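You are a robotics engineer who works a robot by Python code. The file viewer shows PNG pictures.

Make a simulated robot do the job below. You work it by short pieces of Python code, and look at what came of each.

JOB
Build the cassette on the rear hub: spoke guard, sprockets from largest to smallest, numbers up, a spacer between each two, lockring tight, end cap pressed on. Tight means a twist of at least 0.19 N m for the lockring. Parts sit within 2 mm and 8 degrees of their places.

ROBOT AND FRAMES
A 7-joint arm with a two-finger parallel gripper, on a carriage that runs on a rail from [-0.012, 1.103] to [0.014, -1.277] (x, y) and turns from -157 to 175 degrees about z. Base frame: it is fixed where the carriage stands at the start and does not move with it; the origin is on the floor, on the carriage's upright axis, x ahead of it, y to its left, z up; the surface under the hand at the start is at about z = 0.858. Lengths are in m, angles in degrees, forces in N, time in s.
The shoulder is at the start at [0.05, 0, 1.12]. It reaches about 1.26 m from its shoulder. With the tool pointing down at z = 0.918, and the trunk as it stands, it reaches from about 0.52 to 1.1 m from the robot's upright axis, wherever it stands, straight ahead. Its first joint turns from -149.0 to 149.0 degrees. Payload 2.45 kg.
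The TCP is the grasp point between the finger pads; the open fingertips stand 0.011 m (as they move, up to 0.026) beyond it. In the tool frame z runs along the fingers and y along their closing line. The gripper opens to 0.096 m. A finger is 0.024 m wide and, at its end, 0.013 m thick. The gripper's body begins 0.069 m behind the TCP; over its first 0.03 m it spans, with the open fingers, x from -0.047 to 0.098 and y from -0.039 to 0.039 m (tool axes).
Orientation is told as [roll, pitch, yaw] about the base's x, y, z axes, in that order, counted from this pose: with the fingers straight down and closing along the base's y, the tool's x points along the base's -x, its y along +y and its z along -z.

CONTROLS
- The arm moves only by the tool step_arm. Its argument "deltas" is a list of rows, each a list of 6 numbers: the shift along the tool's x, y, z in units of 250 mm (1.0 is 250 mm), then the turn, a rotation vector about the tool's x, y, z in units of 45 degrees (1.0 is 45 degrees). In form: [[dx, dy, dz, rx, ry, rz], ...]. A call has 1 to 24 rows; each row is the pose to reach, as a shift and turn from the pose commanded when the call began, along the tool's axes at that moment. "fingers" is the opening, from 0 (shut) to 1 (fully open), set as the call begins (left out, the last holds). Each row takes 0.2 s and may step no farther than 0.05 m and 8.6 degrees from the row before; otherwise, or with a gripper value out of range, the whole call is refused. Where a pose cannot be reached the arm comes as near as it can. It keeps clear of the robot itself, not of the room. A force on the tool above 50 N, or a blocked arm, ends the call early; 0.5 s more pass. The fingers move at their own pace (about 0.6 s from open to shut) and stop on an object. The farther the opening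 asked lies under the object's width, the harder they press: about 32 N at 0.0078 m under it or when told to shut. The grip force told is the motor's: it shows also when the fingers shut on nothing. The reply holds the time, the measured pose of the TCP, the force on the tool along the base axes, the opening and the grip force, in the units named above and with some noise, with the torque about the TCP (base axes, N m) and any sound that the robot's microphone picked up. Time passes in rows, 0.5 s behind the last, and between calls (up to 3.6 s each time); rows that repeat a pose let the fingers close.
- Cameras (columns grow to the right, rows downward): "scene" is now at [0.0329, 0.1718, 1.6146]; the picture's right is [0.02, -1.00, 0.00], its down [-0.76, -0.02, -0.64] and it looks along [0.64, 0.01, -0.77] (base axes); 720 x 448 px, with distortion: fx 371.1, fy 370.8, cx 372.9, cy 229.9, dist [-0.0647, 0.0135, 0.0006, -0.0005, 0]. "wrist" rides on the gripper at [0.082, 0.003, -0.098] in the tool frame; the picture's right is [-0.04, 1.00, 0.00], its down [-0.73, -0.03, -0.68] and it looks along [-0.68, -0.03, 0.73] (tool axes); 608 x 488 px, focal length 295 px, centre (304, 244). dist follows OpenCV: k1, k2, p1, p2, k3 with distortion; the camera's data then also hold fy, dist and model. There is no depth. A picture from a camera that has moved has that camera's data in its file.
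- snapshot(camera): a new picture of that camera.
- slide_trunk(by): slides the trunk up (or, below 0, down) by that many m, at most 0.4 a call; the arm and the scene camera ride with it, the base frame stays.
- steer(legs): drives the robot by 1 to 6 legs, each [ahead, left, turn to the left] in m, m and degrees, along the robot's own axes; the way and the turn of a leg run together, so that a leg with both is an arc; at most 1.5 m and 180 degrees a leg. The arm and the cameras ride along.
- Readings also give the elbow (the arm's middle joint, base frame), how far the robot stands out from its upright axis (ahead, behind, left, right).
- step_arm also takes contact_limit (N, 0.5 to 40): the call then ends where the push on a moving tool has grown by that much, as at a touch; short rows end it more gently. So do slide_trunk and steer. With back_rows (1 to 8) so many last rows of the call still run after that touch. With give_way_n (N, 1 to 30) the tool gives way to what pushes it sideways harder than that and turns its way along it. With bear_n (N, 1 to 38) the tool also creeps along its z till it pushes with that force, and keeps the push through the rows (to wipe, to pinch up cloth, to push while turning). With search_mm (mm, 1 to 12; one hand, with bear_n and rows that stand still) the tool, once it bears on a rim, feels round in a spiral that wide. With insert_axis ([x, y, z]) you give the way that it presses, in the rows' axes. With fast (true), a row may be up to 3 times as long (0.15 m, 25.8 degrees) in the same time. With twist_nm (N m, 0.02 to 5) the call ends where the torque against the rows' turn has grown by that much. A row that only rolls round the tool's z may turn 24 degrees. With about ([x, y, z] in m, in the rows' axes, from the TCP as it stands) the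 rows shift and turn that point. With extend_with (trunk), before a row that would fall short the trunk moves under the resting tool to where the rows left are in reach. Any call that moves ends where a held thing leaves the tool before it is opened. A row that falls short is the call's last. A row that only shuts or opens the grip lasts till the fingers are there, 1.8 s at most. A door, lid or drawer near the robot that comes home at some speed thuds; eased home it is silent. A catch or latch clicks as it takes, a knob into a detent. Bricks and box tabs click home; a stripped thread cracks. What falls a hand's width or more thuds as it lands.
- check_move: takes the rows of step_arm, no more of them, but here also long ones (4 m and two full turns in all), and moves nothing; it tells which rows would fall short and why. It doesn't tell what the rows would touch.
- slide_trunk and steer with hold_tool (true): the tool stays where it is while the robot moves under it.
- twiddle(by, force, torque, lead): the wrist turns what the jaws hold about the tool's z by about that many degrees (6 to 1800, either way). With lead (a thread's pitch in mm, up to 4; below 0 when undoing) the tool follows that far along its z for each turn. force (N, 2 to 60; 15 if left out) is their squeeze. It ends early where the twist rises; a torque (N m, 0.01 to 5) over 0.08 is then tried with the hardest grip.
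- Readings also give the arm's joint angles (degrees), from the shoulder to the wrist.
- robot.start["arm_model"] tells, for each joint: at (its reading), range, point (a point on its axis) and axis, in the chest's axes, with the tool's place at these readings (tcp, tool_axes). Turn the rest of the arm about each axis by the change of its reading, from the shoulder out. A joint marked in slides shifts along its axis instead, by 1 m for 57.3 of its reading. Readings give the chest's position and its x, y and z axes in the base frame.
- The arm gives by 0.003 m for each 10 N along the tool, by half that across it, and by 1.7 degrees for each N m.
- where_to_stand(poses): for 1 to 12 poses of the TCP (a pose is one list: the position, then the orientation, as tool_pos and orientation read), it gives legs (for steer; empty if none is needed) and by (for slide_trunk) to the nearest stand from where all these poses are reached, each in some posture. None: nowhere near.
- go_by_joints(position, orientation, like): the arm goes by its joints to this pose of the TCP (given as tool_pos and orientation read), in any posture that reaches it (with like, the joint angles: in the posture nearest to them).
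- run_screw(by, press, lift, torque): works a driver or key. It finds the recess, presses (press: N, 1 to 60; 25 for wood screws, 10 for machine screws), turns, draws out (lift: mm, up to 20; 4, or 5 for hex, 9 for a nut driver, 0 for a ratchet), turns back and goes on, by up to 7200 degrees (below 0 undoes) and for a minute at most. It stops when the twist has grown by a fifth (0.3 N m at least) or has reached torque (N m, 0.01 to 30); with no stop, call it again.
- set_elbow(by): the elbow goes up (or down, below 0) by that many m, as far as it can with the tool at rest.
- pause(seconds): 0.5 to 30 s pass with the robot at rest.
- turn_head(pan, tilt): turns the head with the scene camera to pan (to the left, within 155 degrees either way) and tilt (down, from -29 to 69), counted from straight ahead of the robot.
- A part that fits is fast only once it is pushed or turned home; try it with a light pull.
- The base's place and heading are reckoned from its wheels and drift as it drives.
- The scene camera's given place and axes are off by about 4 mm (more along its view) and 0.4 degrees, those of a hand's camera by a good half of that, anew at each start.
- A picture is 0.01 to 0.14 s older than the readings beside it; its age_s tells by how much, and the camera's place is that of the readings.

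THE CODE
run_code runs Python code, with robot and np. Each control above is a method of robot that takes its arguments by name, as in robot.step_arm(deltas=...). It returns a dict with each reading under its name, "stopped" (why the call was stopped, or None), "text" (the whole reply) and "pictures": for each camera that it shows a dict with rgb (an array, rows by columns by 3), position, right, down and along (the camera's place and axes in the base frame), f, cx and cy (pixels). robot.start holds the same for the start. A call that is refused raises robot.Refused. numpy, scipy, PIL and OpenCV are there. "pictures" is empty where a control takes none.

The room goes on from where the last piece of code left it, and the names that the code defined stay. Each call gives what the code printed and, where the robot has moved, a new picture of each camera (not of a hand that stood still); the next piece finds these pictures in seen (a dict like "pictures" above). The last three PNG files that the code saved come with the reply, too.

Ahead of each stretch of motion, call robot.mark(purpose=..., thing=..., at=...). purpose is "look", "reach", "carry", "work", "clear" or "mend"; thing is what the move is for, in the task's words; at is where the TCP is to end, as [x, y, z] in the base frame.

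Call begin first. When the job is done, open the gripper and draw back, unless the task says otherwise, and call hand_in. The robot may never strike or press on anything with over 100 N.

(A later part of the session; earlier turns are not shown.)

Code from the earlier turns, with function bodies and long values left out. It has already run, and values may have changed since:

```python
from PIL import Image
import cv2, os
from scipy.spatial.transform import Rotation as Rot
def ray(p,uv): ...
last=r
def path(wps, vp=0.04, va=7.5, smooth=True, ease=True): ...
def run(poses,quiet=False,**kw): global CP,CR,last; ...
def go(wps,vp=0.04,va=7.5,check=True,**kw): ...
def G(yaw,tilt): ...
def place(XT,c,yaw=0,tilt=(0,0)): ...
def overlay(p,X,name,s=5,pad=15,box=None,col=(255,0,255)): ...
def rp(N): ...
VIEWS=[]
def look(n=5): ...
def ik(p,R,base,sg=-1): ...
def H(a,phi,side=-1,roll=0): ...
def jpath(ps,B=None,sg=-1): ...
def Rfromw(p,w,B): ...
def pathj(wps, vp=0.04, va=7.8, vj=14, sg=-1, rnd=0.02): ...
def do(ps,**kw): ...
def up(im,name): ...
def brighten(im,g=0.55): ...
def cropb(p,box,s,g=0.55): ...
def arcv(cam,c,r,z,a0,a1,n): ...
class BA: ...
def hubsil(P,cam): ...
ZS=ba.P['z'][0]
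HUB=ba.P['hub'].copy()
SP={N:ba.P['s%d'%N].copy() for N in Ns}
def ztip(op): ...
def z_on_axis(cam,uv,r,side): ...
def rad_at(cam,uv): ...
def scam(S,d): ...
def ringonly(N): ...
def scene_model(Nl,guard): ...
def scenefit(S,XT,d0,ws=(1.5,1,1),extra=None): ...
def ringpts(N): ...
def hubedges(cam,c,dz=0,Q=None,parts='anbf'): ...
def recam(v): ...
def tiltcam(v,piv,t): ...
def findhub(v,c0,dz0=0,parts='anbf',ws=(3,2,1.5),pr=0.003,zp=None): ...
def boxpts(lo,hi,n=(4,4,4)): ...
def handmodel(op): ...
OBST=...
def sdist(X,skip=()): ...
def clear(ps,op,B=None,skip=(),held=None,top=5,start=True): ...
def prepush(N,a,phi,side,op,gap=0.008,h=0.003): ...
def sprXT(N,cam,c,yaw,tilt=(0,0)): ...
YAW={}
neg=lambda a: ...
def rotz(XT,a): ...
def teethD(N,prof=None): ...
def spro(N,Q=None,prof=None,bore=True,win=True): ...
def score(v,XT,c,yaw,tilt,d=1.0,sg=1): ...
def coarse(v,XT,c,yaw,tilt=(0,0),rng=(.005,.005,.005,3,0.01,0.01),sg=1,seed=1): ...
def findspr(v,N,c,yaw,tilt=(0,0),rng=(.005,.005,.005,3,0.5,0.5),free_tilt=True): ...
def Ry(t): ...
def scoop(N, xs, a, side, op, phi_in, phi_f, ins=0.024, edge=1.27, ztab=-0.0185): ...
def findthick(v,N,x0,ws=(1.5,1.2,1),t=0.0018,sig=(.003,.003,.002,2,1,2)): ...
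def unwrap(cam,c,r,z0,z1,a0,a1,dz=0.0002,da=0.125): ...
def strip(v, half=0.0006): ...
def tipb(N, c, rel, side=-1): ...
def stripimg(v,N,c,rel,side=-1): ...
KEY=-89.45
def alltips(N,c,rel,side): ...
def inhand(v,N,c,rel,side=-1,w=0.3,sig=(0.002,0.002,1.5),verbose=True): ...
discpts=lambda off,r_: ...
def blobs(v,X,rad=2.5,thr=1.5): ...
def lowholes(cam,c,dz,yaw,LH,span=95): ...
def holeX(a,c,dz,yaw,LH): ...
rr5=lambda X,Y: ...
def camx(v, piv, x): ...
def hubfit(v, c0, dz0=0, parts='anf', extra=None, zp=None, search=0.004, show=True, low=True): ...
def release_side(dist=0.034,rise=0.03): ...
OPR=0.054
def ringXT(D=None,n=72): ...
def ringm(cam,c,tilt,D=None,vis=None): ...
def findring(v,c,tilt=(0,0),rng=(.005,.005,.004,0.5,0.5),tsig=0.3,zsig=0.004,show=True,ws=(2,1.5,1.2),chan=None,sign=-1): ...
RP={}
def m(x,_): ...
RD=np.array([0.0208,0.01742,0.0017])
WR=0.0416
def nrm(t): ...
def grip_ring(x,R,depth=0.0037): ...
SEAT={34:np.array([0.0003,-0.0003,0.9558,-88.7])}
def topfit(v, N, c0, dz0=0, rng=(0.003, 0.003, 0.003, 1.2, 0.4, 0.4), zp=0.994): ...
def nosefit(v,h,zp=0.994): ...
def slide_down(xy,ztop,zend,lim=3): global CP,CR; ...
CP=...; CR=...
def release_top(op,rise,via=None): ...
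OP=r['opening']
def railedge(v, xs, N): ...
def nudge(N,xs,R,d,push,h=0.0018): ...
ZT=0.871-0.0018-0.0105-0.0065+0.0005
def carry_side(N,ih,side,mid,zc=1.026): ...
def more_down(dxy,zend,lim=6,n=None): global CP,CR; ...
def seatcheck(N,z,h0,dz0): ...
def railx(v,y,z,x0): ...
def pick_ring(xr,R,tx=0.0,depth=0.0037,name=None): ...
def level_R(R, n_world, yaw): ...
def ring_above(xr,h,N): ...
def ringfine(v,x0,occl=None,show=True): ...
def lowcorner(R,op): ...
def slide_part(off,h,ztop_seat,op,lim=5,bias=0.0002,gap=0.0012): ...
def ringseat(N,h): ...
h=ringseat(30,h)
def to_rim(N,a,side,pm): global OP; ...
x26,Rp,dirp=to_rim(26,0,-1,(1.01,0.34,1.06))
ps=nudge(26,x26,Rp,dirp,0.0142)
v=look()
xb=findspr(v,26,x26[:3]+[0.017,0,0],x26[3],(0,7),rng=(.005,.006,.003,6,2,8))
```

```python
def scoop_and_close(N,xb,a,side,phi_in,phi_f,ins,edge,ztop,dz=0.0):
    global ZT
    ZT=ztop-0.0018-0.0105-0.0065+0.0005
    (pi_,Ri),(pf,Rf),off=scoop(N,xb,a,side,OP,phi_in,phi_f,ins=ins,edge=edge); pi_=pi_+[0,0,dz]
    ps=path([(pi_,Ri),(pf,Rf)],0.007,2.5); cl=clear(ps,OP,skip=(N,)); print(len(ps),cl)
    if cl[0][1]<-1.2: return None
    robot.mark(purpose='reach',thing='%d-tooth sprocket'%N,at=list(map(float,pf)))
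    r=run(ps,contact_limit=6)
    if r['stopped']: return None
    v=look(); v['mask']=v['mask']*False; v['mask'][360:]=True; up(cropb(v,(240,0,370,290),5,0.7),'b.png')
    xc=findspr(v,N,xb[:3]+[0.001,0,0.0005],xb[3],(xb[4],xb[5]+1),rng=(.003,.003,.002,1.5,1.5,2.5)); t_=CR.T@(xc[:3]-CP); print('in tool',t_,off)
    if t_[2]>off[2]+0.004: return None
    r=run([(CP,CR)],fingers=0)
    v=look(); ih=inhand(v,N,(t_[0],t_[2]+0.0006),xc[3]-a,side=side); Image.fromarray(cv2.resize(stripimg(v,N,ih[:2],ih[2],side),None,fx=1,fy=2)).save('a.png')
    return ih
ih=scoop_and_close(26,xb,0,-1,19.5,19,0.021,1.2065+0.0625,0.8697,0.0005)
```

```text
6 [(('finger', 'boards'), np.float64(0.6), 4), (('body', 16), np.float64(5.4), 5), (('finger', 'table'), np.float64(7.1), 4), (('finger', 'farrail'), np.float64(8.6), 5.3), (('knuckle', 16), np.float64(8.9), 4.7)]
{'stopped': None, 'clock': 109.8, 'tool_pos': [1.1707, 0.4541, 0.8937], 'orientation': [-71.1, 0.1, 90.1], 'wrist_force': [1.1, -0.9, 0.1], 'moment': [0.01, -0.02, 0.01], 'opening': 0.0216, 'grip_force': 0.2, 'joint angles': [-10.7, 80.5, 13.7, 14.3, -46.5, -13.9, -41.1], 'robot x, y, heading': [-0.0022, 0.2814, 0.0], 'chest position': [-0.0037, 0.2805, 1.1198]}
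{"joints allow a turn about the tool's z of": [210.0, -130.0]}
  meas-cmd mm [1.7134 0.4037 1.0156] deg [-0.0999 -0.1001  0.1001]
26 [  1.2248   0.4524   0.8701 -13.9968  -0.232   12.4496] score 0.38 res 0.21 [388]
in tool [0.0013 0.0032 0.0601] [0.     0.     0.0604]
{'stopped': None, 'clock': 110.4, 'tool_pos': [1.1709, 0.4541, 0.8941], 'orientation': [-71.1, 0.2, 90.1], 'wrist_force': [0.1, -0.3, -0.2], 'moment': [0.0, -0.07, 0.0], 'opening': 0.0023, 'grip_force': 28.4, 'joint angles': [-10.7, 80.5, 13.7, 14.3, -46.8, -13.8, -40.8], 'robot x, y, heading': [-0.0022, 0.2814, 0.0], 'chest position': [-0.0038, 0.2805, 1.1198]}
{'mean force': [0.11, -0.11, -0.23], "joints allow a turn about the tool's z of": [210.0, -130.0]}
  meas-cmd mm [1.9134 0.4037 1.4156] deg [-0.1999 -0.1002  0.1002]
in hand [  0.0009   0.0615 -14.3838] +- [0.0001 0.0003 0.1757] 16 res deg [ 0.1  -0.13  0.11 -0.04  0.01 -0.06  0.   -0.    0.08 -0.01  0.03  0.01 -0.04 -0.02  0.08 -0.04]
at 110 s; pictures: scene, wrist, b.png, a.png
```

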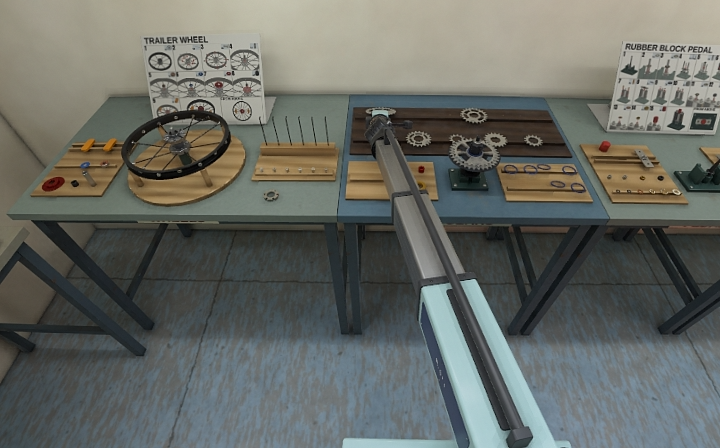

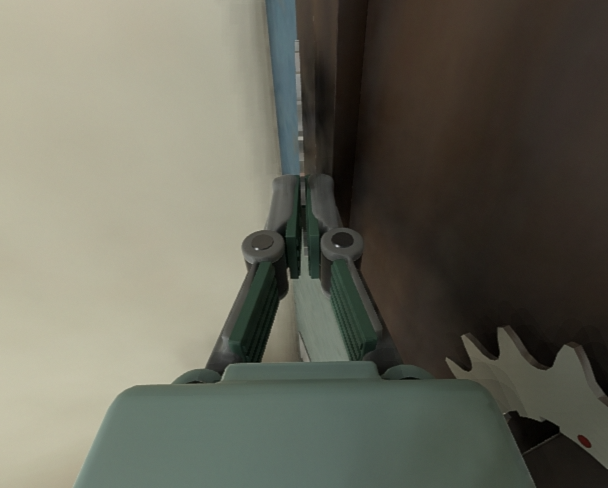

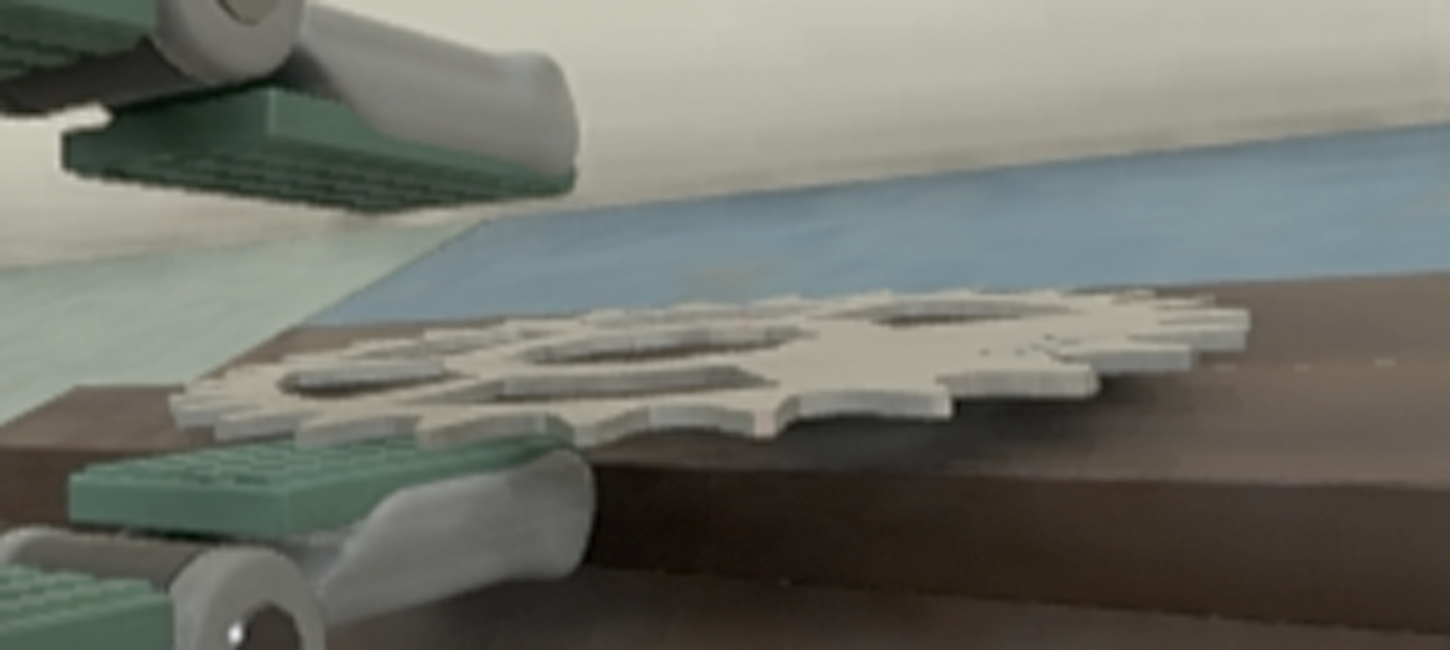

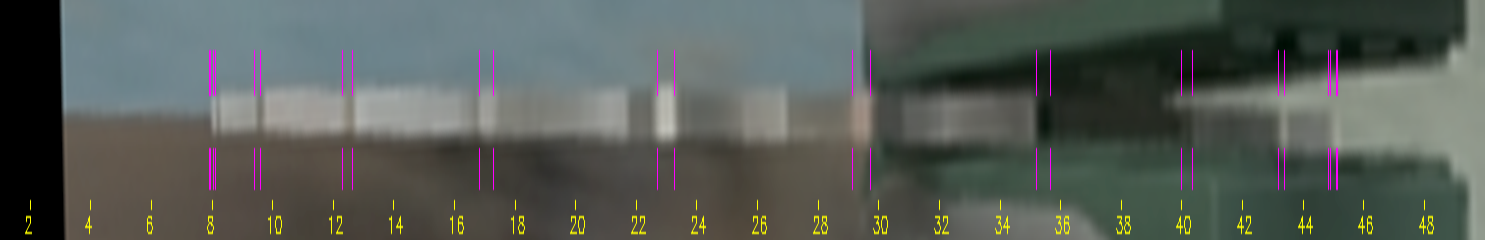

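```python
RT=0.00357
ih=inhand(VIEWS[-1],26,ih[:2]-[0,0.0007],ih[2])
ps=carry_side(26,ih,-1,(1.03,0.33,1.03))
robot.mark(purpose='carry',thing='26-tooth sprocket',at=list(map(float,np.r_[ps[-1][0][:2],0.98])))
r=do(ps)
def over_hub_side(N,ih,side,prevz):
    v=look(); ih2=inhand(v,N,ih[:2],ih[2],side); xh=hubfit(v,[0.886,0.1818],0.001); print('sprocket',CP+CR@[ih2[0],0,ih2[1]]); c=v['_hub'][0]
    up(brighten(overlay(c,np.vstack([v['_hub'][1],arcv(c,xh[:2],0.0208,prevz+0.0025+xh[2],-100,100,30)[0]]),None,4,box=(270,0,608,290) if side<0 else (0,0,340,290)),0.7),'a.png')
    return ih2,xh
ih2,xh=over_hub_side(26,ih,-1,0.9602)
```

```text
in hand [  0.0012   0.0609 -14.3915] +- [0.0001 0.0003 0.175 ] 16 res deg [ 0.09 -0.13  0.11 -0.04  0.01 -0.06  0.   -0.    0.08 -0.01  0.03  0.01 -0.04 -0.02  0.08 -0.04]
18 [(('held', 'axle'), np.float64(12.3), 13.7), (('finger', 'hub'), np.float64(22.4), 16), (('held', 'hub'), np.float64(26.7), 14.3), (('finger', 'axle'), np.float64(30.6), 16), (('body', 16), np.float64(40.8), 0)]
[[-10.7  81.    0.9 -49.4 -13.5 -38.1]
 [-13.6  82.8   0.9 -80.2 -29.7  -6.1]
 [-16.7  84.    0.9 -87.1 -53.4   2.1]
 [-16.8  84.4   0.8 -89.4 -72.6   5. ]
 [-13.   83.3   0.8 -90.2 -86.    6.6]]
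{'stopped': None, 'clock': 114.6, 'tool_pos': [0.8742, 0.2419, 1.0271], 'orientation': [-89.8, -0.4, 15.1], 'wrist_force': [-0.1, -0.7, -1.0], 'moment': [0.05, 0.02, 0.01], 'opening': 0.0023, 'grip_force': 28.2, 'joint angles': [-12.5, 83.3, 9.3, 9.9, -90.2, -87.3, 7.1], 'robot x, y, heading': [-0.0022, 0.2814, 0.0], 'chest position': [-0.0037, 0.2805, 1.1198]}
{"joints allow a turn about the tool's z of": [160.0, -180.0]}
  meas-cmd mm [2.7303 0.9445 1.1   ] deg [ 0.2968 -0.3345  0.1592]
in hand [  0.001    0.0608 -14.1103] +- [0.0001 0.0002 0.1429] 14 res deg [-0.04  0.14  0.01  0.02 -0.07 -0.   -0.01 -0.02  0.01  0.04 -0.05  0.02  0.06 -0.05]
hub [ 0.8848  0.1804 -0.0001  0.2372 -0.3703 -0.1968] res 0.15 71 9
sprocket [0.8862 0.182  1.026 ]
at 115 s; pictures: scene, wrist, a.png
```

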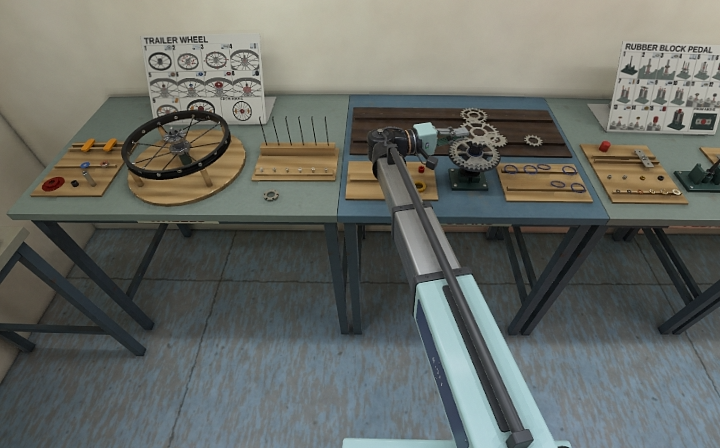

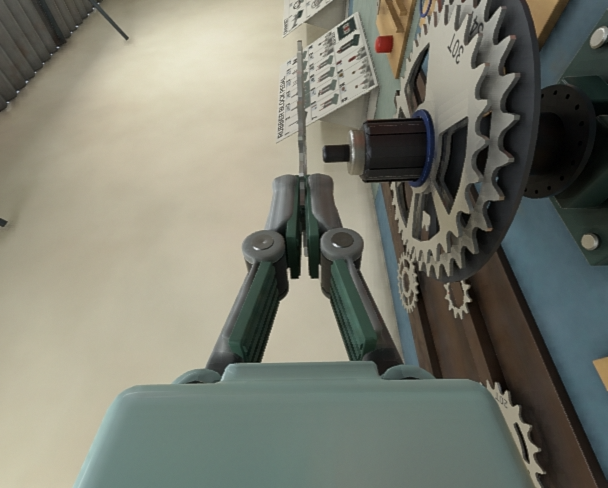

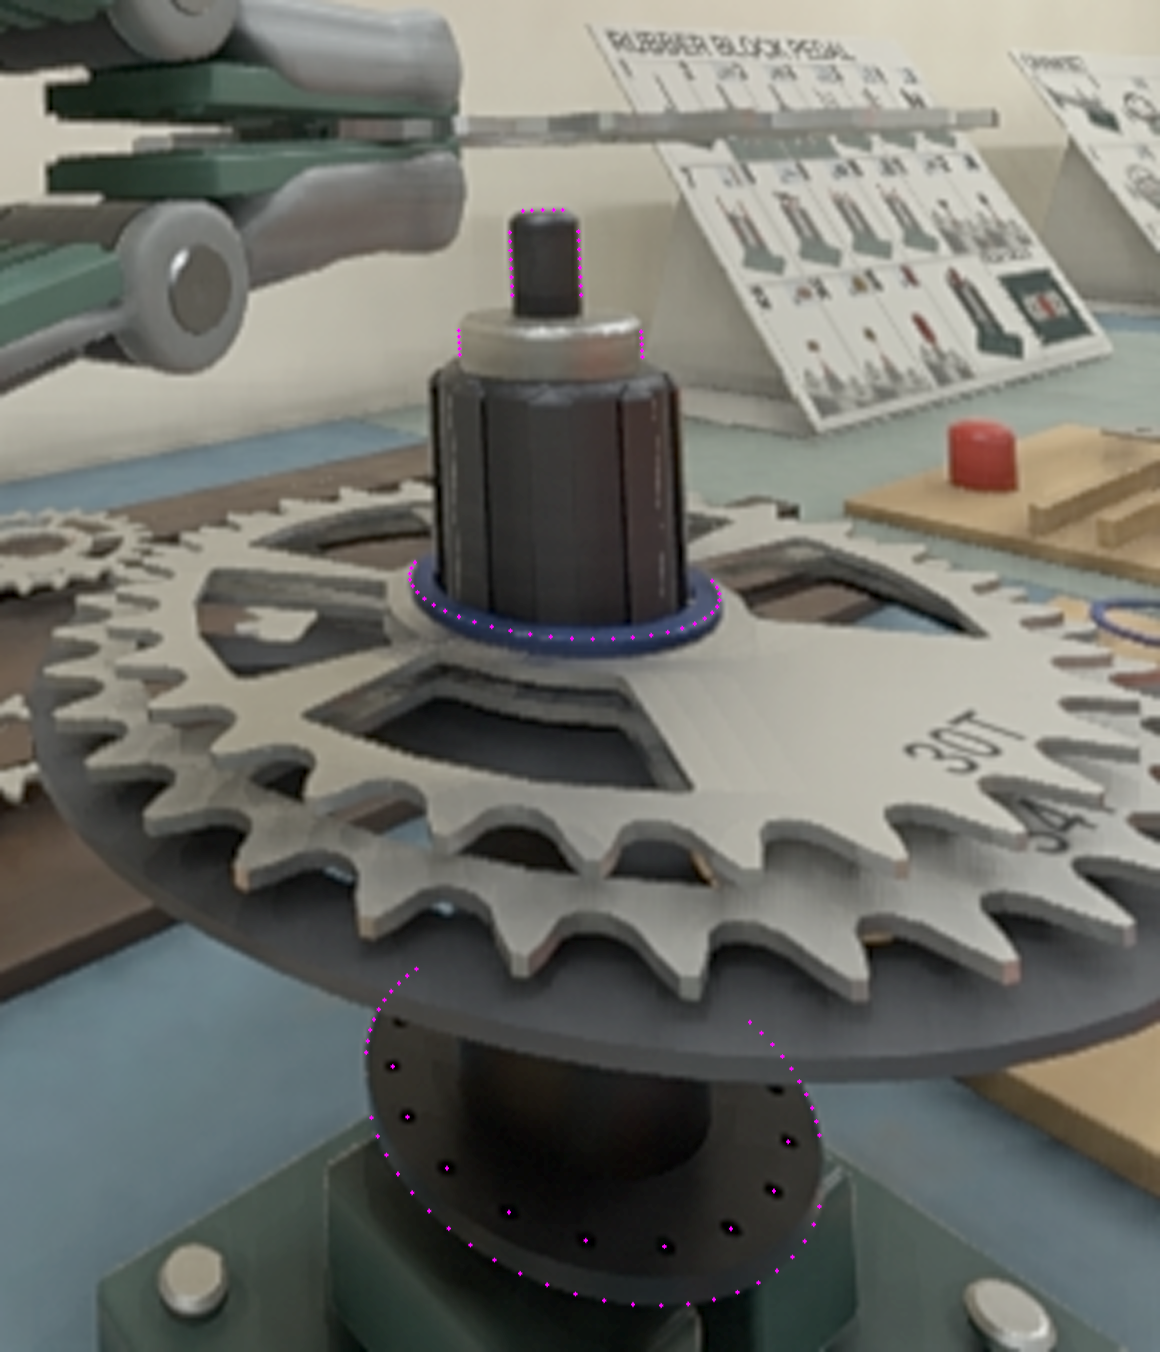

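```python
def above_side(N,ih,ih2,xh,side,pitch=0):
    ihm=(ih+ih2)/2; off=np.array([ihm[0],0,ihm[1]]); Ra=H(KEY+xh[5]-ihm[2],pitch,side)
    r=go([(np.r_[xh[:2],0.992+min(xh[2],0.0005)+0.005]-Ra@off,Ra)],vp=0.01)
    v=look(); ih3=inhand(v,N,ihm[:2],ihm[2],side); xh=hubfit(v,xh[:2],min(xh[2],0.0005),search=0.002); print('sprocket',CP+CR@[ih3[0],0,ih3[1]],CP+CR@off)
    ihm=(2*ihm+ih3)/3; d=xh[:2]-(CP+CR@[ihm[0],0,ihm[1]])[:2]; print('correction mm',d*1000)
    return ihm,xh,d
ihm,xh,d=above_side(26,ih,ih2,xh,-1)
```

```text
{'stopped': None, 'clock': 116.0, 'tool_pos': [0.8722, 0.2393, 0.9969], 'orientation': [-89.8, -0.5, 14.5], 'wrist_force': [-0.7, 1.1, -0.7], 'moment': [0.02, 0.0, -0.05], 'opening': 0.0023, 'grip_force': 28.7, 'joint angles': [-12.3, 81.2, 9.4, 10.0, -90.3, -87.7, 9.3], 'robot x, y, heading': [-0.0022, 0.2814, 0.0], 'chest position': [-0.0037, 0.2804, 1.1198]}
{"joints allow a turn about the tool's z of": [160.0, -180.0]}
  meas-cmd mm [ 1.6806 -0.2927  0.0019] deg [ 0.3192 -0.4337 -0.1033]
in hand [  0.001    0.0608 -14.1468] +- [0.0001 0.0002 0.153 ] 14 res deg [-0.05  0.14  0.01  0.02 -0.06  0.01 -0.   -0.04  0.01  0.05 -0.09  0.02  0.05 -0.06]
hub [ 0.8856  0.1822 -0.0003  0.3518 -0.3557  0.1217] res 0.12 61 9
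sprocket [0.8849 0.1805 0.9969] [0.8848 0.1804 0.9969]
correction mm [0.7289 1.7097]
at 116 s; pictures: scene, wrist
```

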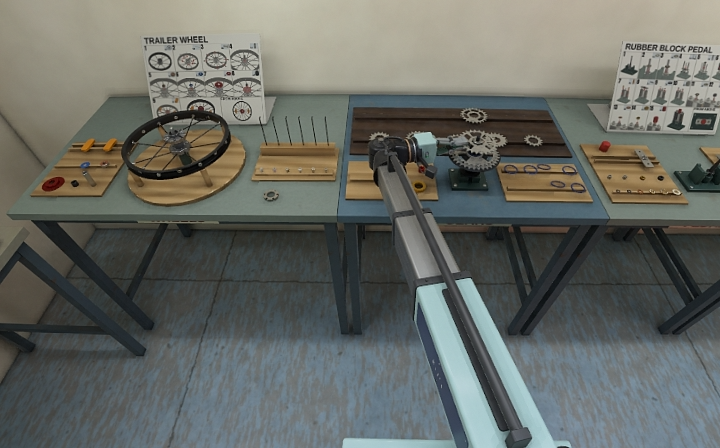

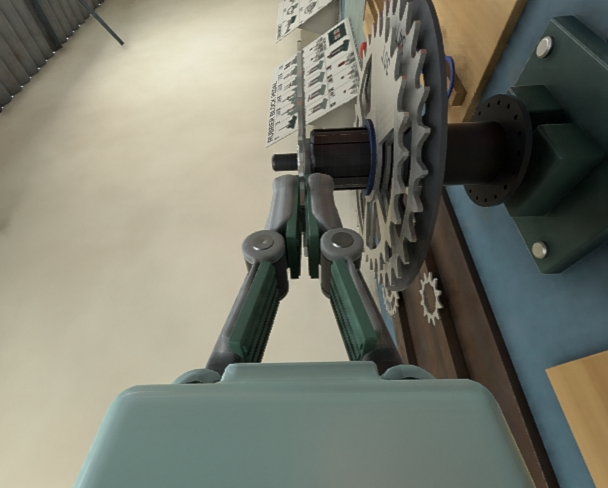

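```python
v=look(); x2=hubfit(v,xh[:2],xh[2],search=0.002); print(x2-xh, v['tp']-VIEWS[-2]['tp'])
print(np.abs(v['rgb'].astype(float)-VIEWS[-2]['rgb']).mean())
```

```text
hub [ 0.8855  0.1822 -0.0003  0.3941 -0.3315  0.1498] res 0.12 60 9
[-0.      0.     -0.      0.0423  0.0242  0.0281] [0. 0. 0.]
0.801875494319816
at 116 s; pictures: none, as the robot has not moved
```

```python
import inspect
zend=0.9602+xh[2]+0.0188
robot.mark(purpose='carry',thing='26T sprocket',at=[float(CP[0]+d[0]),float(CP[1]+d[1]),float(zend)])
r=slide_down(CP[:2]+d,0.992,zend,lim=4)
print(CP)
```

```text
{'stopped': "stopped in row 6: the force on the tool changed by as much as was asked; the commanded pose now lies on the row's line, as far along as the tool got", 'clock': 117.6, 'tool_pos': [0.874, 0.2409, 0.9931], 'orientation': [-89.6, -0.5, 14.7], 'wrist_force': [0.3, -1.7, -0.7], 'moment': [0.09, 0.01, -0.03], 'opening': 0.0023, 'grip_force': 28.2, 'joint angles': [-12.4, 80.9, 9.4, 10.0, -90.1, -87.7, 9.6], 'robot x, y, heading': [-0.0022, 0.2813, 0.0], 'chest position': [-0.0038, 0.2802, 1.1197]}
{"joints allow a turn about the tool's z of": [160.0, -180.0], 'stopped in row 6': "the force on the tool changed by as much as was asked; the commanded pose now lies on the row's line, as far along as the tool got"}
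  meas-cmd mm [ 2.7518 -0.4024 14.4366] deg [ 0.5135 -0.3826  0.0976]
[0.8712 0.2413 0.9931]
at 118 s; pictures: scene, wrist
```

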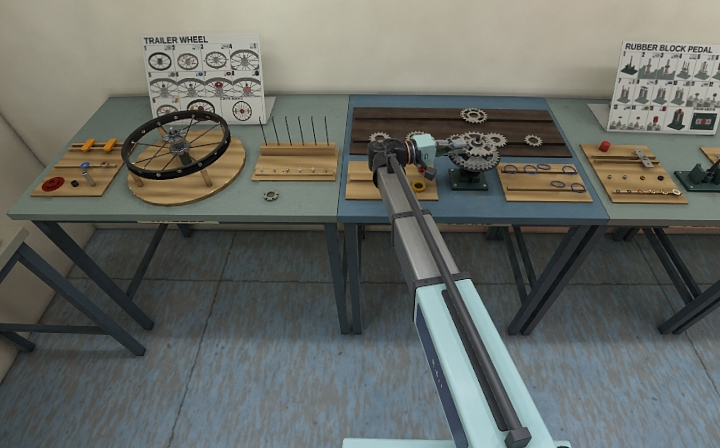

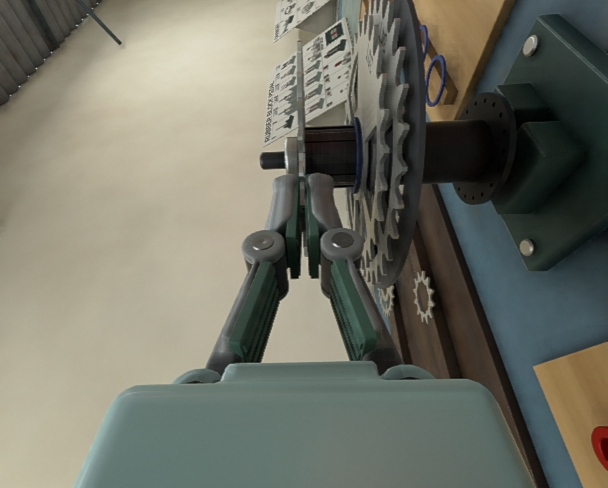

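```python
v=look(); ih3=inhand(v,26,ihm[:2],ihm[2],-1); xh2=hubfit(v,xh[:2],xh[2],search=0.002)
print('sprocket',CP+CR@[ih3[0],0,ih3[1]],CP+CR@[ihm[0],0,ihm[1]])
print('heading',np.degrees(np.arctan2(CR[1,2],CR[0,2])), 'yaw of sprocket', np.degrees(np.arctan2(CR[1,2],CR[0,2]))+ih3[2], KEY+xh2[5])
c=v['_hub'][0]
up(brighten(overlay(c,v['_hub'][1],None,6,box=(250,80,400,230)),0.7),'a.png')
```

```text
in hand [  0.001    0.0608 -14.088 ] +- [0.0001 0.0002 0.1394] 14 res deg [-0.03  0.14  0.01  0.02 -0.07 -0.   -0.01 -0.03  0.    0.04 -0.02  0.03  0.04 -0.06]
hub [ 0.8858  0.1824  0.0026  0.4841 -0.2934  0.1284] res 0.13 69 8
sprocket [0.8857 0.1822 0.9931] [0.8856 0.1822 0.9931]
heading -75.39587258219582 yaw of sprocket -89.48388327676201 -89.32156726709984
at 118 s; pictures: a.png
```

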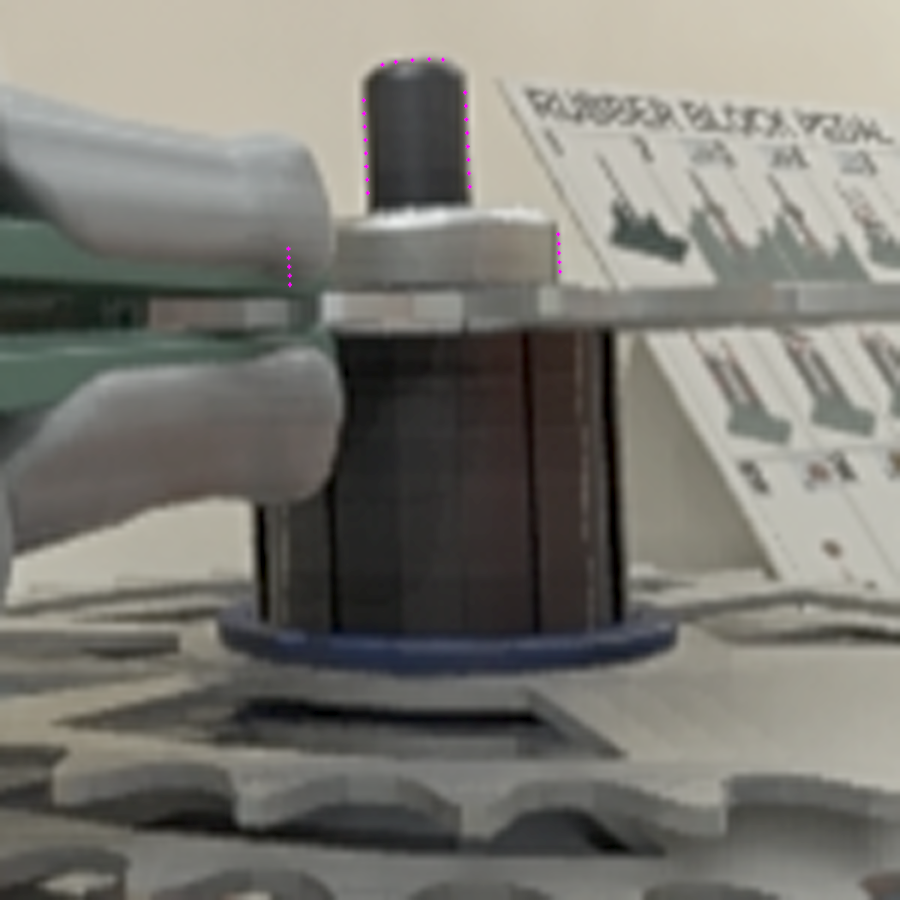

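```python
zend=0.9602+xh2[2]+0.0188
r=more_down(np.array([0.0001,0.0002]),zend,lim=6)
print(CP)
```

```text
{'stopped': None, 'clock': 119.0, 'tool_pos': [0.873, 0.24, 0.9804], 'orientation': [-90.3, -0.3, 14.6], 'wrist_force': [0.6, -4.9, 0.2], 'moment': [-0.09, -0.01, -0.03], 'opening': 0.0023, 'grip_force': 28.4, 'joint angles': [-12.4, 79.9, 9.5, 10.1, -90.7, -87.9, 10.5], 'robot x, y, heading': [-0.0022, 0.2813, 0.0], 'chest position': [-0.0029, 0.2805, 1.1203]}
{"joints allow a turn about the tool's z of": [160.0, -180.0]}
  meas-cmd mm [ 1.6518 -1.5024 -1.2352] deg [-0.2147 -0.3659 -0.0049]
[0.8713 0.2415 0.9816]
at 119 s; pictures: scene, wrist
```

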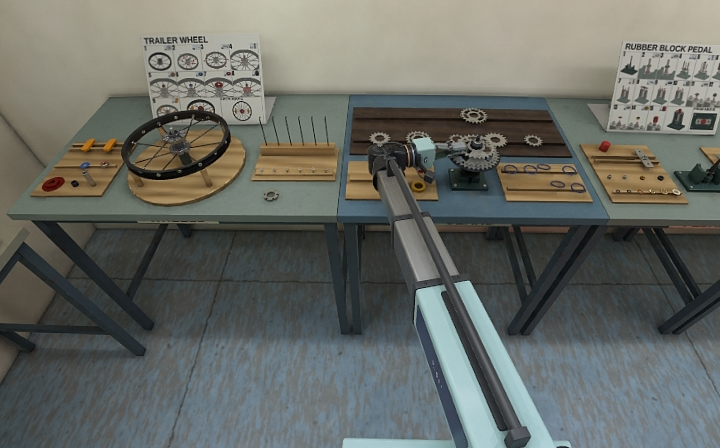

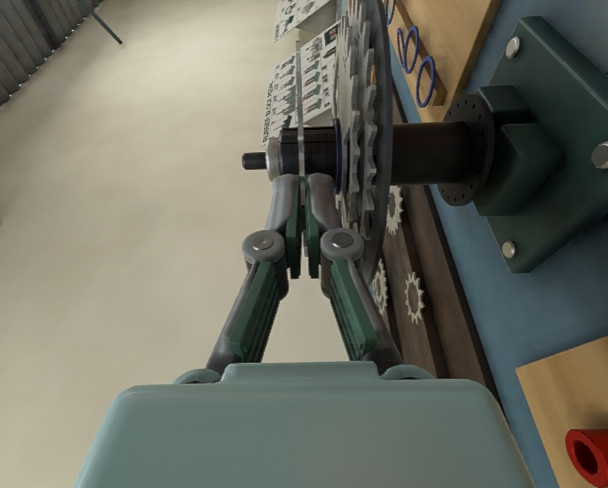

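```python
r=release_side()
v=seatcheck(26,0.9645,xh2[:2],0.001)
```

```text
{'stopped': None, 'clock': 121.9, 'tool_pos': [0.8622, 0.2862, 1.0099], 'orientation': [-90.2, -0.3, 14.6], 'wrist_force': [-0.3, -0.1, 0.5], 'moment': [-0.01, 0.05, -0.01], 'opening': 0.008, 'grip_force': 0.1, 'joint angles': [-15.8, 82.0, 9.4, 9.9, -89.9, -91.1, 8.3], 'robot x, y, heading': [-0.0022, 0.2814, 0.0], 'chest position': [-0.0029, 0.2808, 1.1203]}
{"joints allow a turn about the tool's z of": [160.0, -180.0]}
  meas-cmd mm [ 2.4502  0.1838 -1.7352] deg [-0.1179 -0.3407 -0.0047]
hub [ 0.886   0.182   0.0029  0.339  -0.2535  0.0031] res 0.12 75 8
26 [  0.884    0.186    0.9706 -91.4382  -0.8159  -0.1005] score 0.11 res 0.63 [202]
seat [ -0.002    0.004    0.9677 -91.4382] tilt [-0.8159 -0.1005]
at 122 s; pictures: scene, wrist
```

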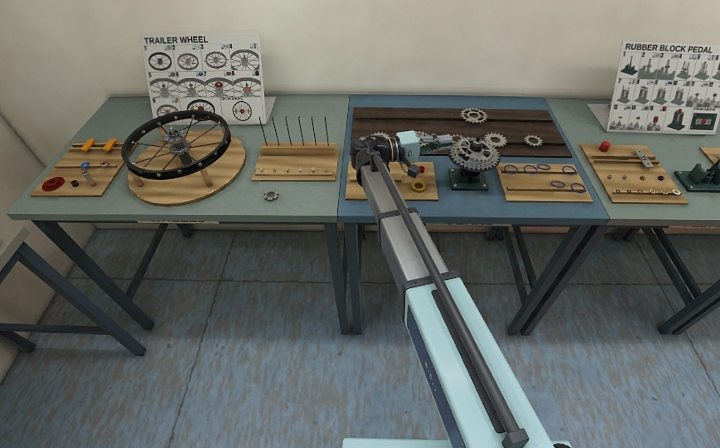

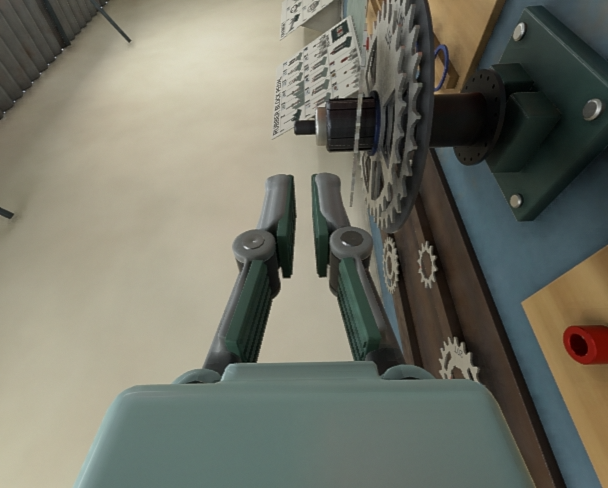

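```python
c=v['_hub'][0]
up(brighten(overlay(c,v['_hub'][1][:1],None,4,box=(270,0,470,250)),0.7),'a.png')
s=robot.snapshot(camera='scene')['pictures']['scene']
from PIL import Image
Image.fromarray(s['rgb'][120:200,430:520]).resize((900,800),Image.BICUBIC).save('b.png')
```

```text
at 122 s; pictures: a.png, b.png
```

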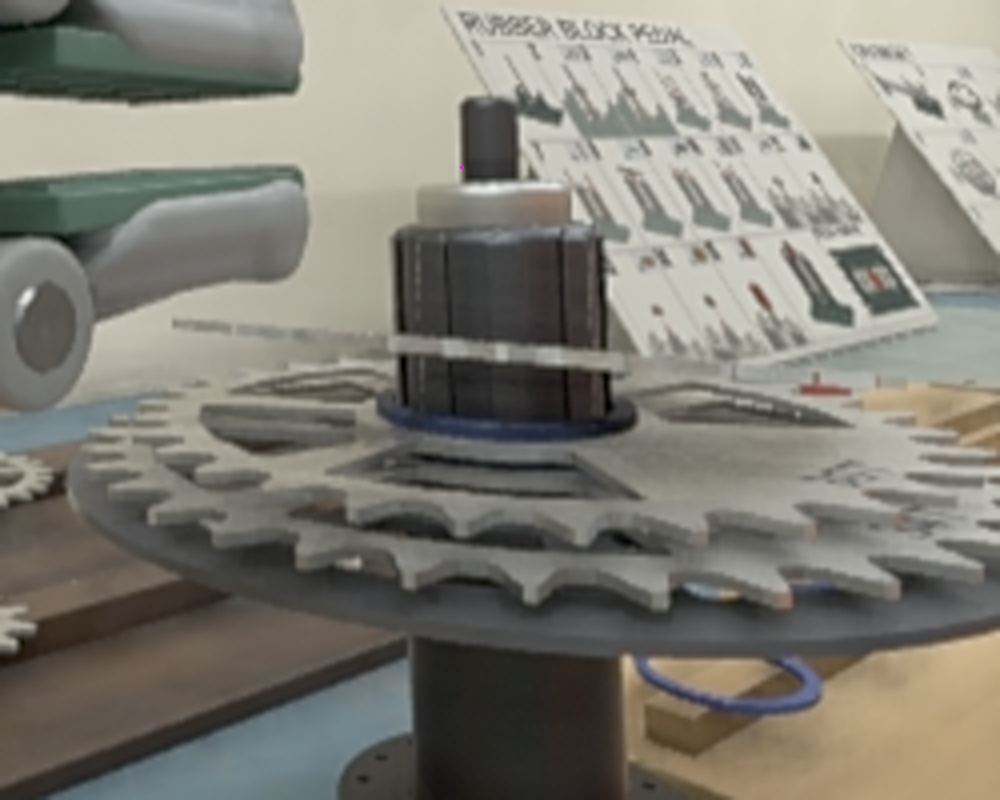

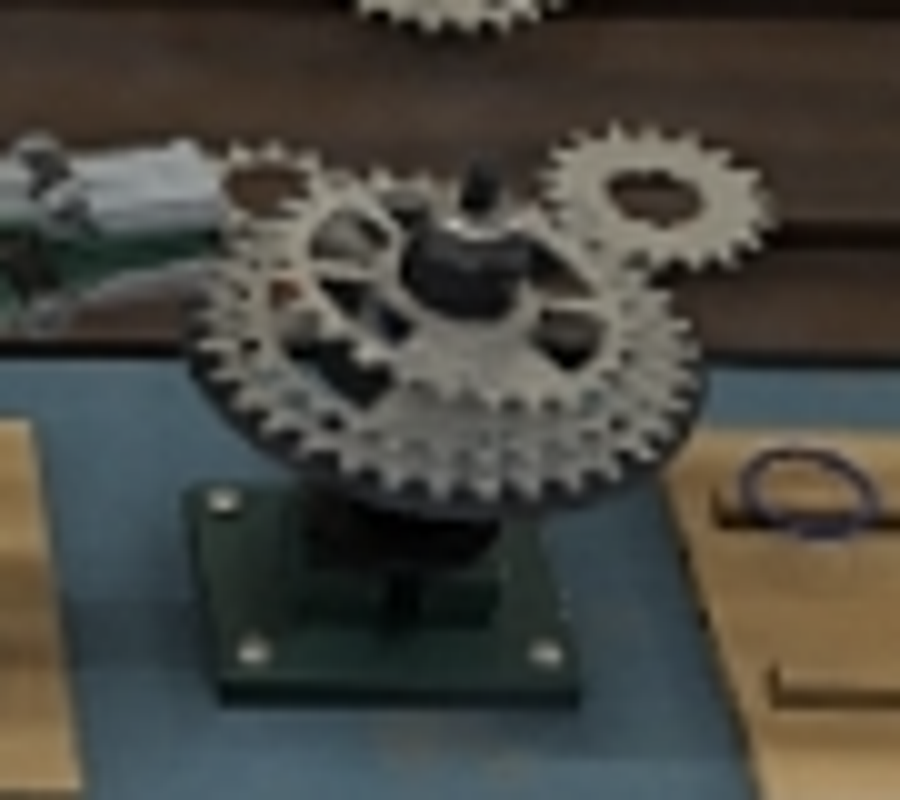

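```python
c=v['_hub'][0]
# points on edge-on line from a.png (rotated by -90: col' = (H-1-row), row' = col)
def fromrot(px,py,box=(270,0,470,250),s=4):
    # rot90 k=-1 (clockwise): new[r,c]=old[H-1-c,r]
    Hh=(box[3]-box[1])*s
    return np.array([box[0]+(py+.5)/s-.5, box[1]+(Hh-1-px+.5)/s-.5])
a1=fromrot(175,323); a2=fromrot(500,352); a3=fromrot(872,381)
r1=ray(c,*a1) if len(inspect.signature(ray).parameters)>2 else ray(c,a1)
r3=ray(c,*a3) if len(inspect.signature(ray).parameters)>2 else ray(c,a3)
print(r1,r3,c['position'])
n=np.cross(np.ravel(r1),np.ravel(r3)); n/=np.linalg.norm(n); n*=np.sign(n[2]); print(n,np.degrees(np.arccos(n[2])))
h=np.array([0.886,0.182]); P=np.array(c['position']); zc=P[2]-(n[:2]@(h-P[:2]))/n[2]; print('centre z',zc-0.0029)
print('high side dir',np.degrees(np.arctan2(-n[1],-n[0])), 'low rim z',zc-0.0029-0.0563*np.hypot(*n[:2]))
```

```text
[[ 0.762  -0.6327 -0.1379]] [[ 0.369  -0.9139 -0.1691]] [0.7581 0.3596 1.0095]
[ 0.0406 -0.1658  0.9853] 9.83166838623645
centre z 0.9714079609067858
high side dir 103.77067543116104 low rim z 0.9617945036447254
at 122 s; pictures: none, as the robot has not moved
```

```python
print(CP,np.degrees(np.arctan2(CR[1,2],CR[0,2])))
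```

```text
[0.8597 0.286  1.0116] -75.39587258219582
at 122 s; pictures: none, as the robot has not moved
```

```python
Rp_=H(-75.4,20,-1); op=0.008
sgn=1 if Rp_[2,1]<0 else -1
tip=np.array([0,sgn*(op/2+0.0115),ztip(op)-0.001])
u=np.array([np.cos(np.radians(104.3)),np.sin(np.radians(104.3))]); h=np.array([0.886,0.182])
pt=lambda r_,z_: np.r_[h+u*r_,z_]-Rp_@tip
OBST['s26']=(HUB,rp(26)+0.004,0.9625,0.9645)
ps=path([(pt(0.046,0.994),Rp_),(pt(0.041,0.988),Rp_)],0.02,6)
ps2=[(pt(0.041,z_),Rp_) for z_ in np.linspace(0.988,0.9685,6)[1:]]
print(clear(ps+ps2,op,top=8)); print(jpath(ps+ps2).round(1)[[0,-1]])
robot.mark(purpose='mend',thing='26T sprocket, cocked on the splines',at=list(map(float,ps2[-1][0])))
r=do(ps)
r=run(ps2,contact_limit=4)
```

```text
[(('finger', 's26'), np.float64(2.7), 10), (('finger', 's30'), np.float64(7.0), 10), (('finger', 's34'), np.float64(11.2), 10), (('finger', 'hub'), np.float64(11.8), 9.7), (('finger', 'guard'), np.float64(15.7), 10), (('knuckle', 's34'), np.float64(22.1), 10), (('knuckle', 's30'), np.float64(22.9), 10), (('finger', 'axle'), np.float64(23.8), 6)]
[[-15.4  83.    0.8 -87.1 -90.4   7.1]
 [-11.3  86.    0.8 -70.2 -85.6   2.6]]
{'stopped': None, 'clock': 123.6, 'tool_pos': [0.8713, 0.2395, 1.0093], 'orientation': [-69.9, 0.0, 14.6], 'wrist_force': [0.1, -0.8, 0.3], 'moment': [-0.01, 0.02, 0.0], 'opening': 0.008, 'grip_force': 0.1, 'joint angles': [-11.4, 87.4, 9.2, 9.7, -70.0, -86.1, 1.3], 'robot x, y, heading': [-0.0022, 0.2814, 0.0], 'chest position': [-0.0029, 0.2809, 1.1203]}
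{"joints allow a turn about the tool's z of": [170.0, -170.0]}
  meas-cmd mm [-0.1465  0.7765 -1.5864] deg [0.0968 0.0252 0.    ]
{'stopped': None, 'clock': 125.3, 'tool_pos': [0.8721, 0.2388, 0.9898], 'orientation': [-69.9, 0.0, 14.6], 'wrist_force': [-0.3, -0.3, 0.1], 'moment': [-0.02, 0.04, 0.0], 'opening': 0.008, 'grip_force': 0.1, 'joint angles': [-11.3, 86.0, 9.2, 9.8, -70.2, -85.5, 2.7], 'robot x, y, heading': [-0.0022, 0.2814, 0.0], 'chest position': [-0.0029, 0.2809, 1.1203]}
{"joints allow a turn about the tool's z of": [170.0, -170.0]}
  meas-cmd mm [ 0.6535  0.0765 -1.5864] deg [0.0968 0.0252 0.    ]
at 125 s; pictures: scene, wrist
```

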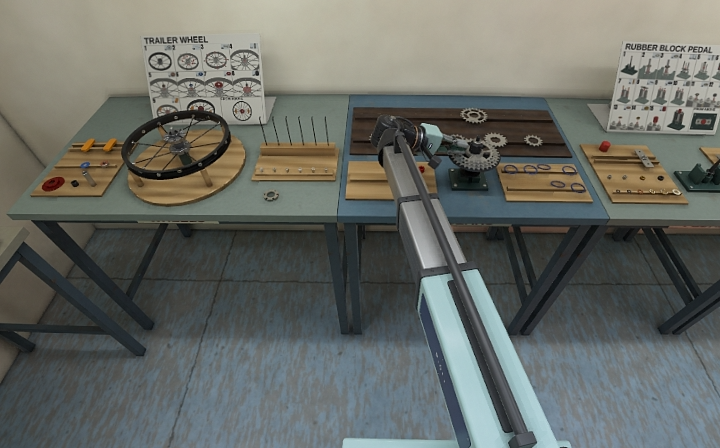

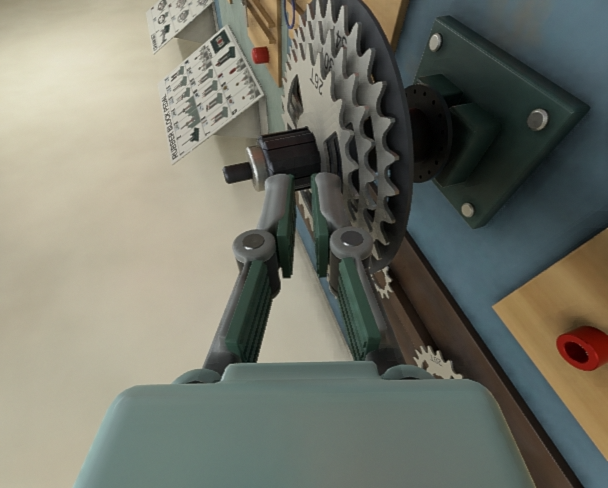

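```python
v=seatcheck(26,0.9645,[0.886,0.182],0.002)
c=v['_hub'][0]
print(RP, SEAT, OPR)
```

```text
hub [0.8868 0.1817 0.001  0.3528 0.2067 0.0335] res 0.1 65 9
26 [  0.8866   0.1818   0.9657 -89.53     0.3623   0.2825] score 0.34 res 0.17 [198]
seat [ -0.0002   0.0002   0.9647 -89.53  ] tilt [0.3623 0.2825]
{'A1': array([ 0.9209,  0.0438,  0.8698,  0.091 , -0.272 ]), 'A2': array([ 0.9217, -0.0178,  0.8697, -0.2921, -0.2824]), 'A3': array([ 0.9394, -0.0672,  0.8676,  0.0113, 16.5214]), 'A4': array([ 0.9231, -0.1412,  0.8699, -0.065 , -0.1527]), 'B1': array([ 0.8533,  0.0308,  0.8674, -0.4173, 22.1857]), 'B2': array([ 0.8421, -0.0187,  0.8697, -0.1123, -0.0052]), 'B3': array([ 0.863 , -0.0884,  0.8654, -0.6612, 16.7748]), 'B4': array([ 0.8435, -0.1425,  0.8696, -0.1469, -0.0644])} {34: array([  0.0003,  -0.0003,   0.9558, -88.7   ]), 30: array([  0.0002,  -0.0001,   0.9602, -89.4823]), 26: array([ -0.0002,   0.0002,   0.9647, -89.53  ])} 0.054
at 125 s; pictures: none, as the robot has not moved
```

```python
print(RD,WR)
def hover_pose(name,R,above=0.022):
    x=RP[name]; return x[:3]+[0,0,above]-R@np.array([0,0,ztip(OPR)])
R=G(-60,0); ph=hover_pose('B4',R)
for mids in ([((0.868,0.243,1.045),H(-75,28,-1)),((0.86,0.10,1.075),G(-25,0)@Rot.from_euler('x',0,degrees=True).as_matrix())],):
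    pass
q0=ik(CP,CR,last['chest position'],-1); q1=ik(ph,R,last['chest position'],-1); print(q0,q1)
def blendR(p,t,q0,q1): return Rfromw(np.array(p),q0[3:]*(1-t)+q1[3:]*t,last['chest position'])
P1=(0.868,0.238,1.05); P2=(0.862,0.14,1.075); P3=(0.848,-0.07,1.0)
wps=[(P1,blendR(P1,0.12,q0,q1)),(P2,blendR(P2,0.40,q0,q1)),(P3,blendR(P3,0.85,q0,q1)),(ph,R)]
ps=pathj(wps,0.04,7.8); print(len(ps),clear(ps[1:],OPR,start=False,top=6)); print(jpath(ps).round(1)[::3])
```

```text
[0.0208 0.0174 0.0017] 0.0416
[-11.3228  86.0215   0.7903 -70.2156 -85.5655   2.6326] [ 27.9955  90.7104   0.902    0.     -90.7104  32.0119]
15 [(('finger', 'axle'), np.float64(8.9), 2.3), (('finger', 'hub'), np.float64(17.4), 1.7), (('finger', 'B4'), np.float64(20.1), 13), (('finger', 'B3'), np.float64(20.5), 13), (('finger', 'railB'), np.float64(24.7), 13), (('finger', 's26'), np.float64(28.6), 0)]
[[-11.1  87.9   0.8 -67.7 -85.7   3.7]
 [ -5.6  95.4   0.8 -52.  -86.9  10.3]
 [  4.1  98.1   0.8 -35.6 -88.1  17.1]
 [ 15.1  97.1   0.8 -19.4 -89.3  23.9]
 [ 24.4  93.6   0.9  -5.6 -90.3  29.7]]
at 125 s; pictures: none, as the robot has not moved
```

```python
P1=(0.865,0.243,1.058); P2=(0.858,0.14,1.078)
wps=[(P1,blendR(P1,0.12,q0,q1)),(P2,blendR(P2,0.40,q0,q1)),(P3,blendR(P3,0.85,q0,q1)),(ph,R)]
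ps=pathj(wps,0.04,7.8); print(len(ps),clear(ps[1:],0.03,start=False,top=3))
robot.mark(purpose='reach',thing='spacer',at=list(map(float,ph)))
r=run(ps[:2],quiet=True); r=do(ps[2:],fingers=OPR/0.096) if False else None
```

```text
15 [(('finger', 'B4'), np.float64(17.2), 13), (('finger', 'railB'), np.float64(20.2), 13), (('finger', 'axle'), np.float64(20.3), 2)]
at 126 s; pictures: scene, wrist
```

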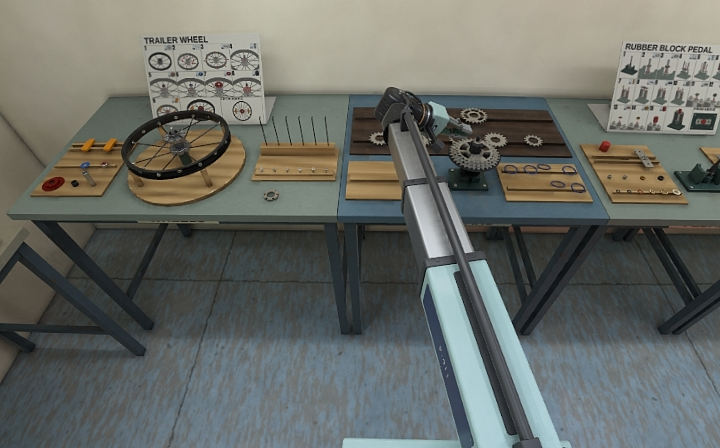

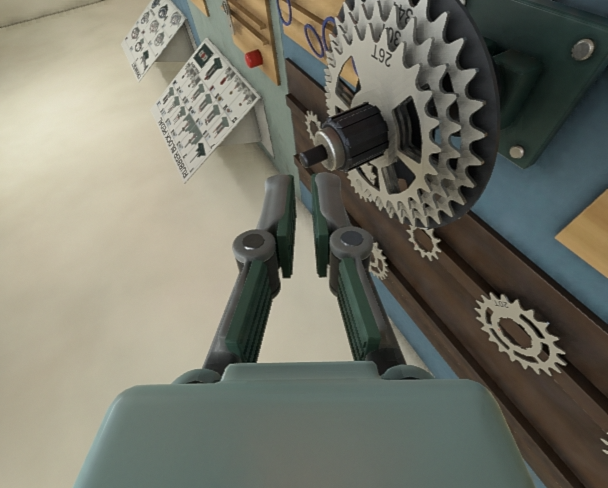

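```python
rest=ps[2:]; print(clear(rest,OPR,start=False,top=3), clear(rest[:1],0.02,top=2))
r=do(rest,fingers=OPR/0.096)
v=look(); xr=findring(v,RP['B4'][:3]); xr,t=ringfine(v,xr)
overlay(v,ringm(v,xr[:3],xr[3:5])[0],'a.png',None,pad=60)
```

```text
[(('finger', 'axle'), np.float64(15.3), 1.3), (('finger', 'B4'), np.float64(20.1), 12), (('finger', 'B3'), np.float64(20.5), 12)] [(('finger', 'axle'), np.float64(32.3), 1), (('finger', 'hub'), np.float64(32.6), 0.3)]
{'stopped': None, 'clock': 129.4, 'tool_pos': [0.8437, -0.143, 0.9126], 'orientation': [0.3, 0.0, -59.6], 'wrist_force': [-0.4, -0.5, -0.3], 'moment': [0.01, 0.0, -0.02], 'opening': 0.0535, 'grip_force': 0.1, 'joint angles': [28.0, 90.6, 12.4, 12.9, 0.1, -90.5, 31.7], 'robot x, y, heading': [-0.0022, 0.2814, 0.0], 'chest position': [-0.0029, 0.2809, 1.1203]}
{"joints allow a turn about the tool's z of": [140.0, -200.0]}
  meas-cmd mm [ 0.2104 -0.5318 -2.2827] deg [ 0.1509 -0.2593  0.4   ]
ring [ 0.8436 -0.1434  0.8716 -0.1617 -0.0029] 0.09 [144]
fine [ 0.8436 -0.1433  0.8721  0.1511  0.0171 -0.0001  0.0003] 0.09 [144] tool [-0.0007 -0.0003  0.043 ]
at 129 s; pictures: scene, wrist, a.png
```

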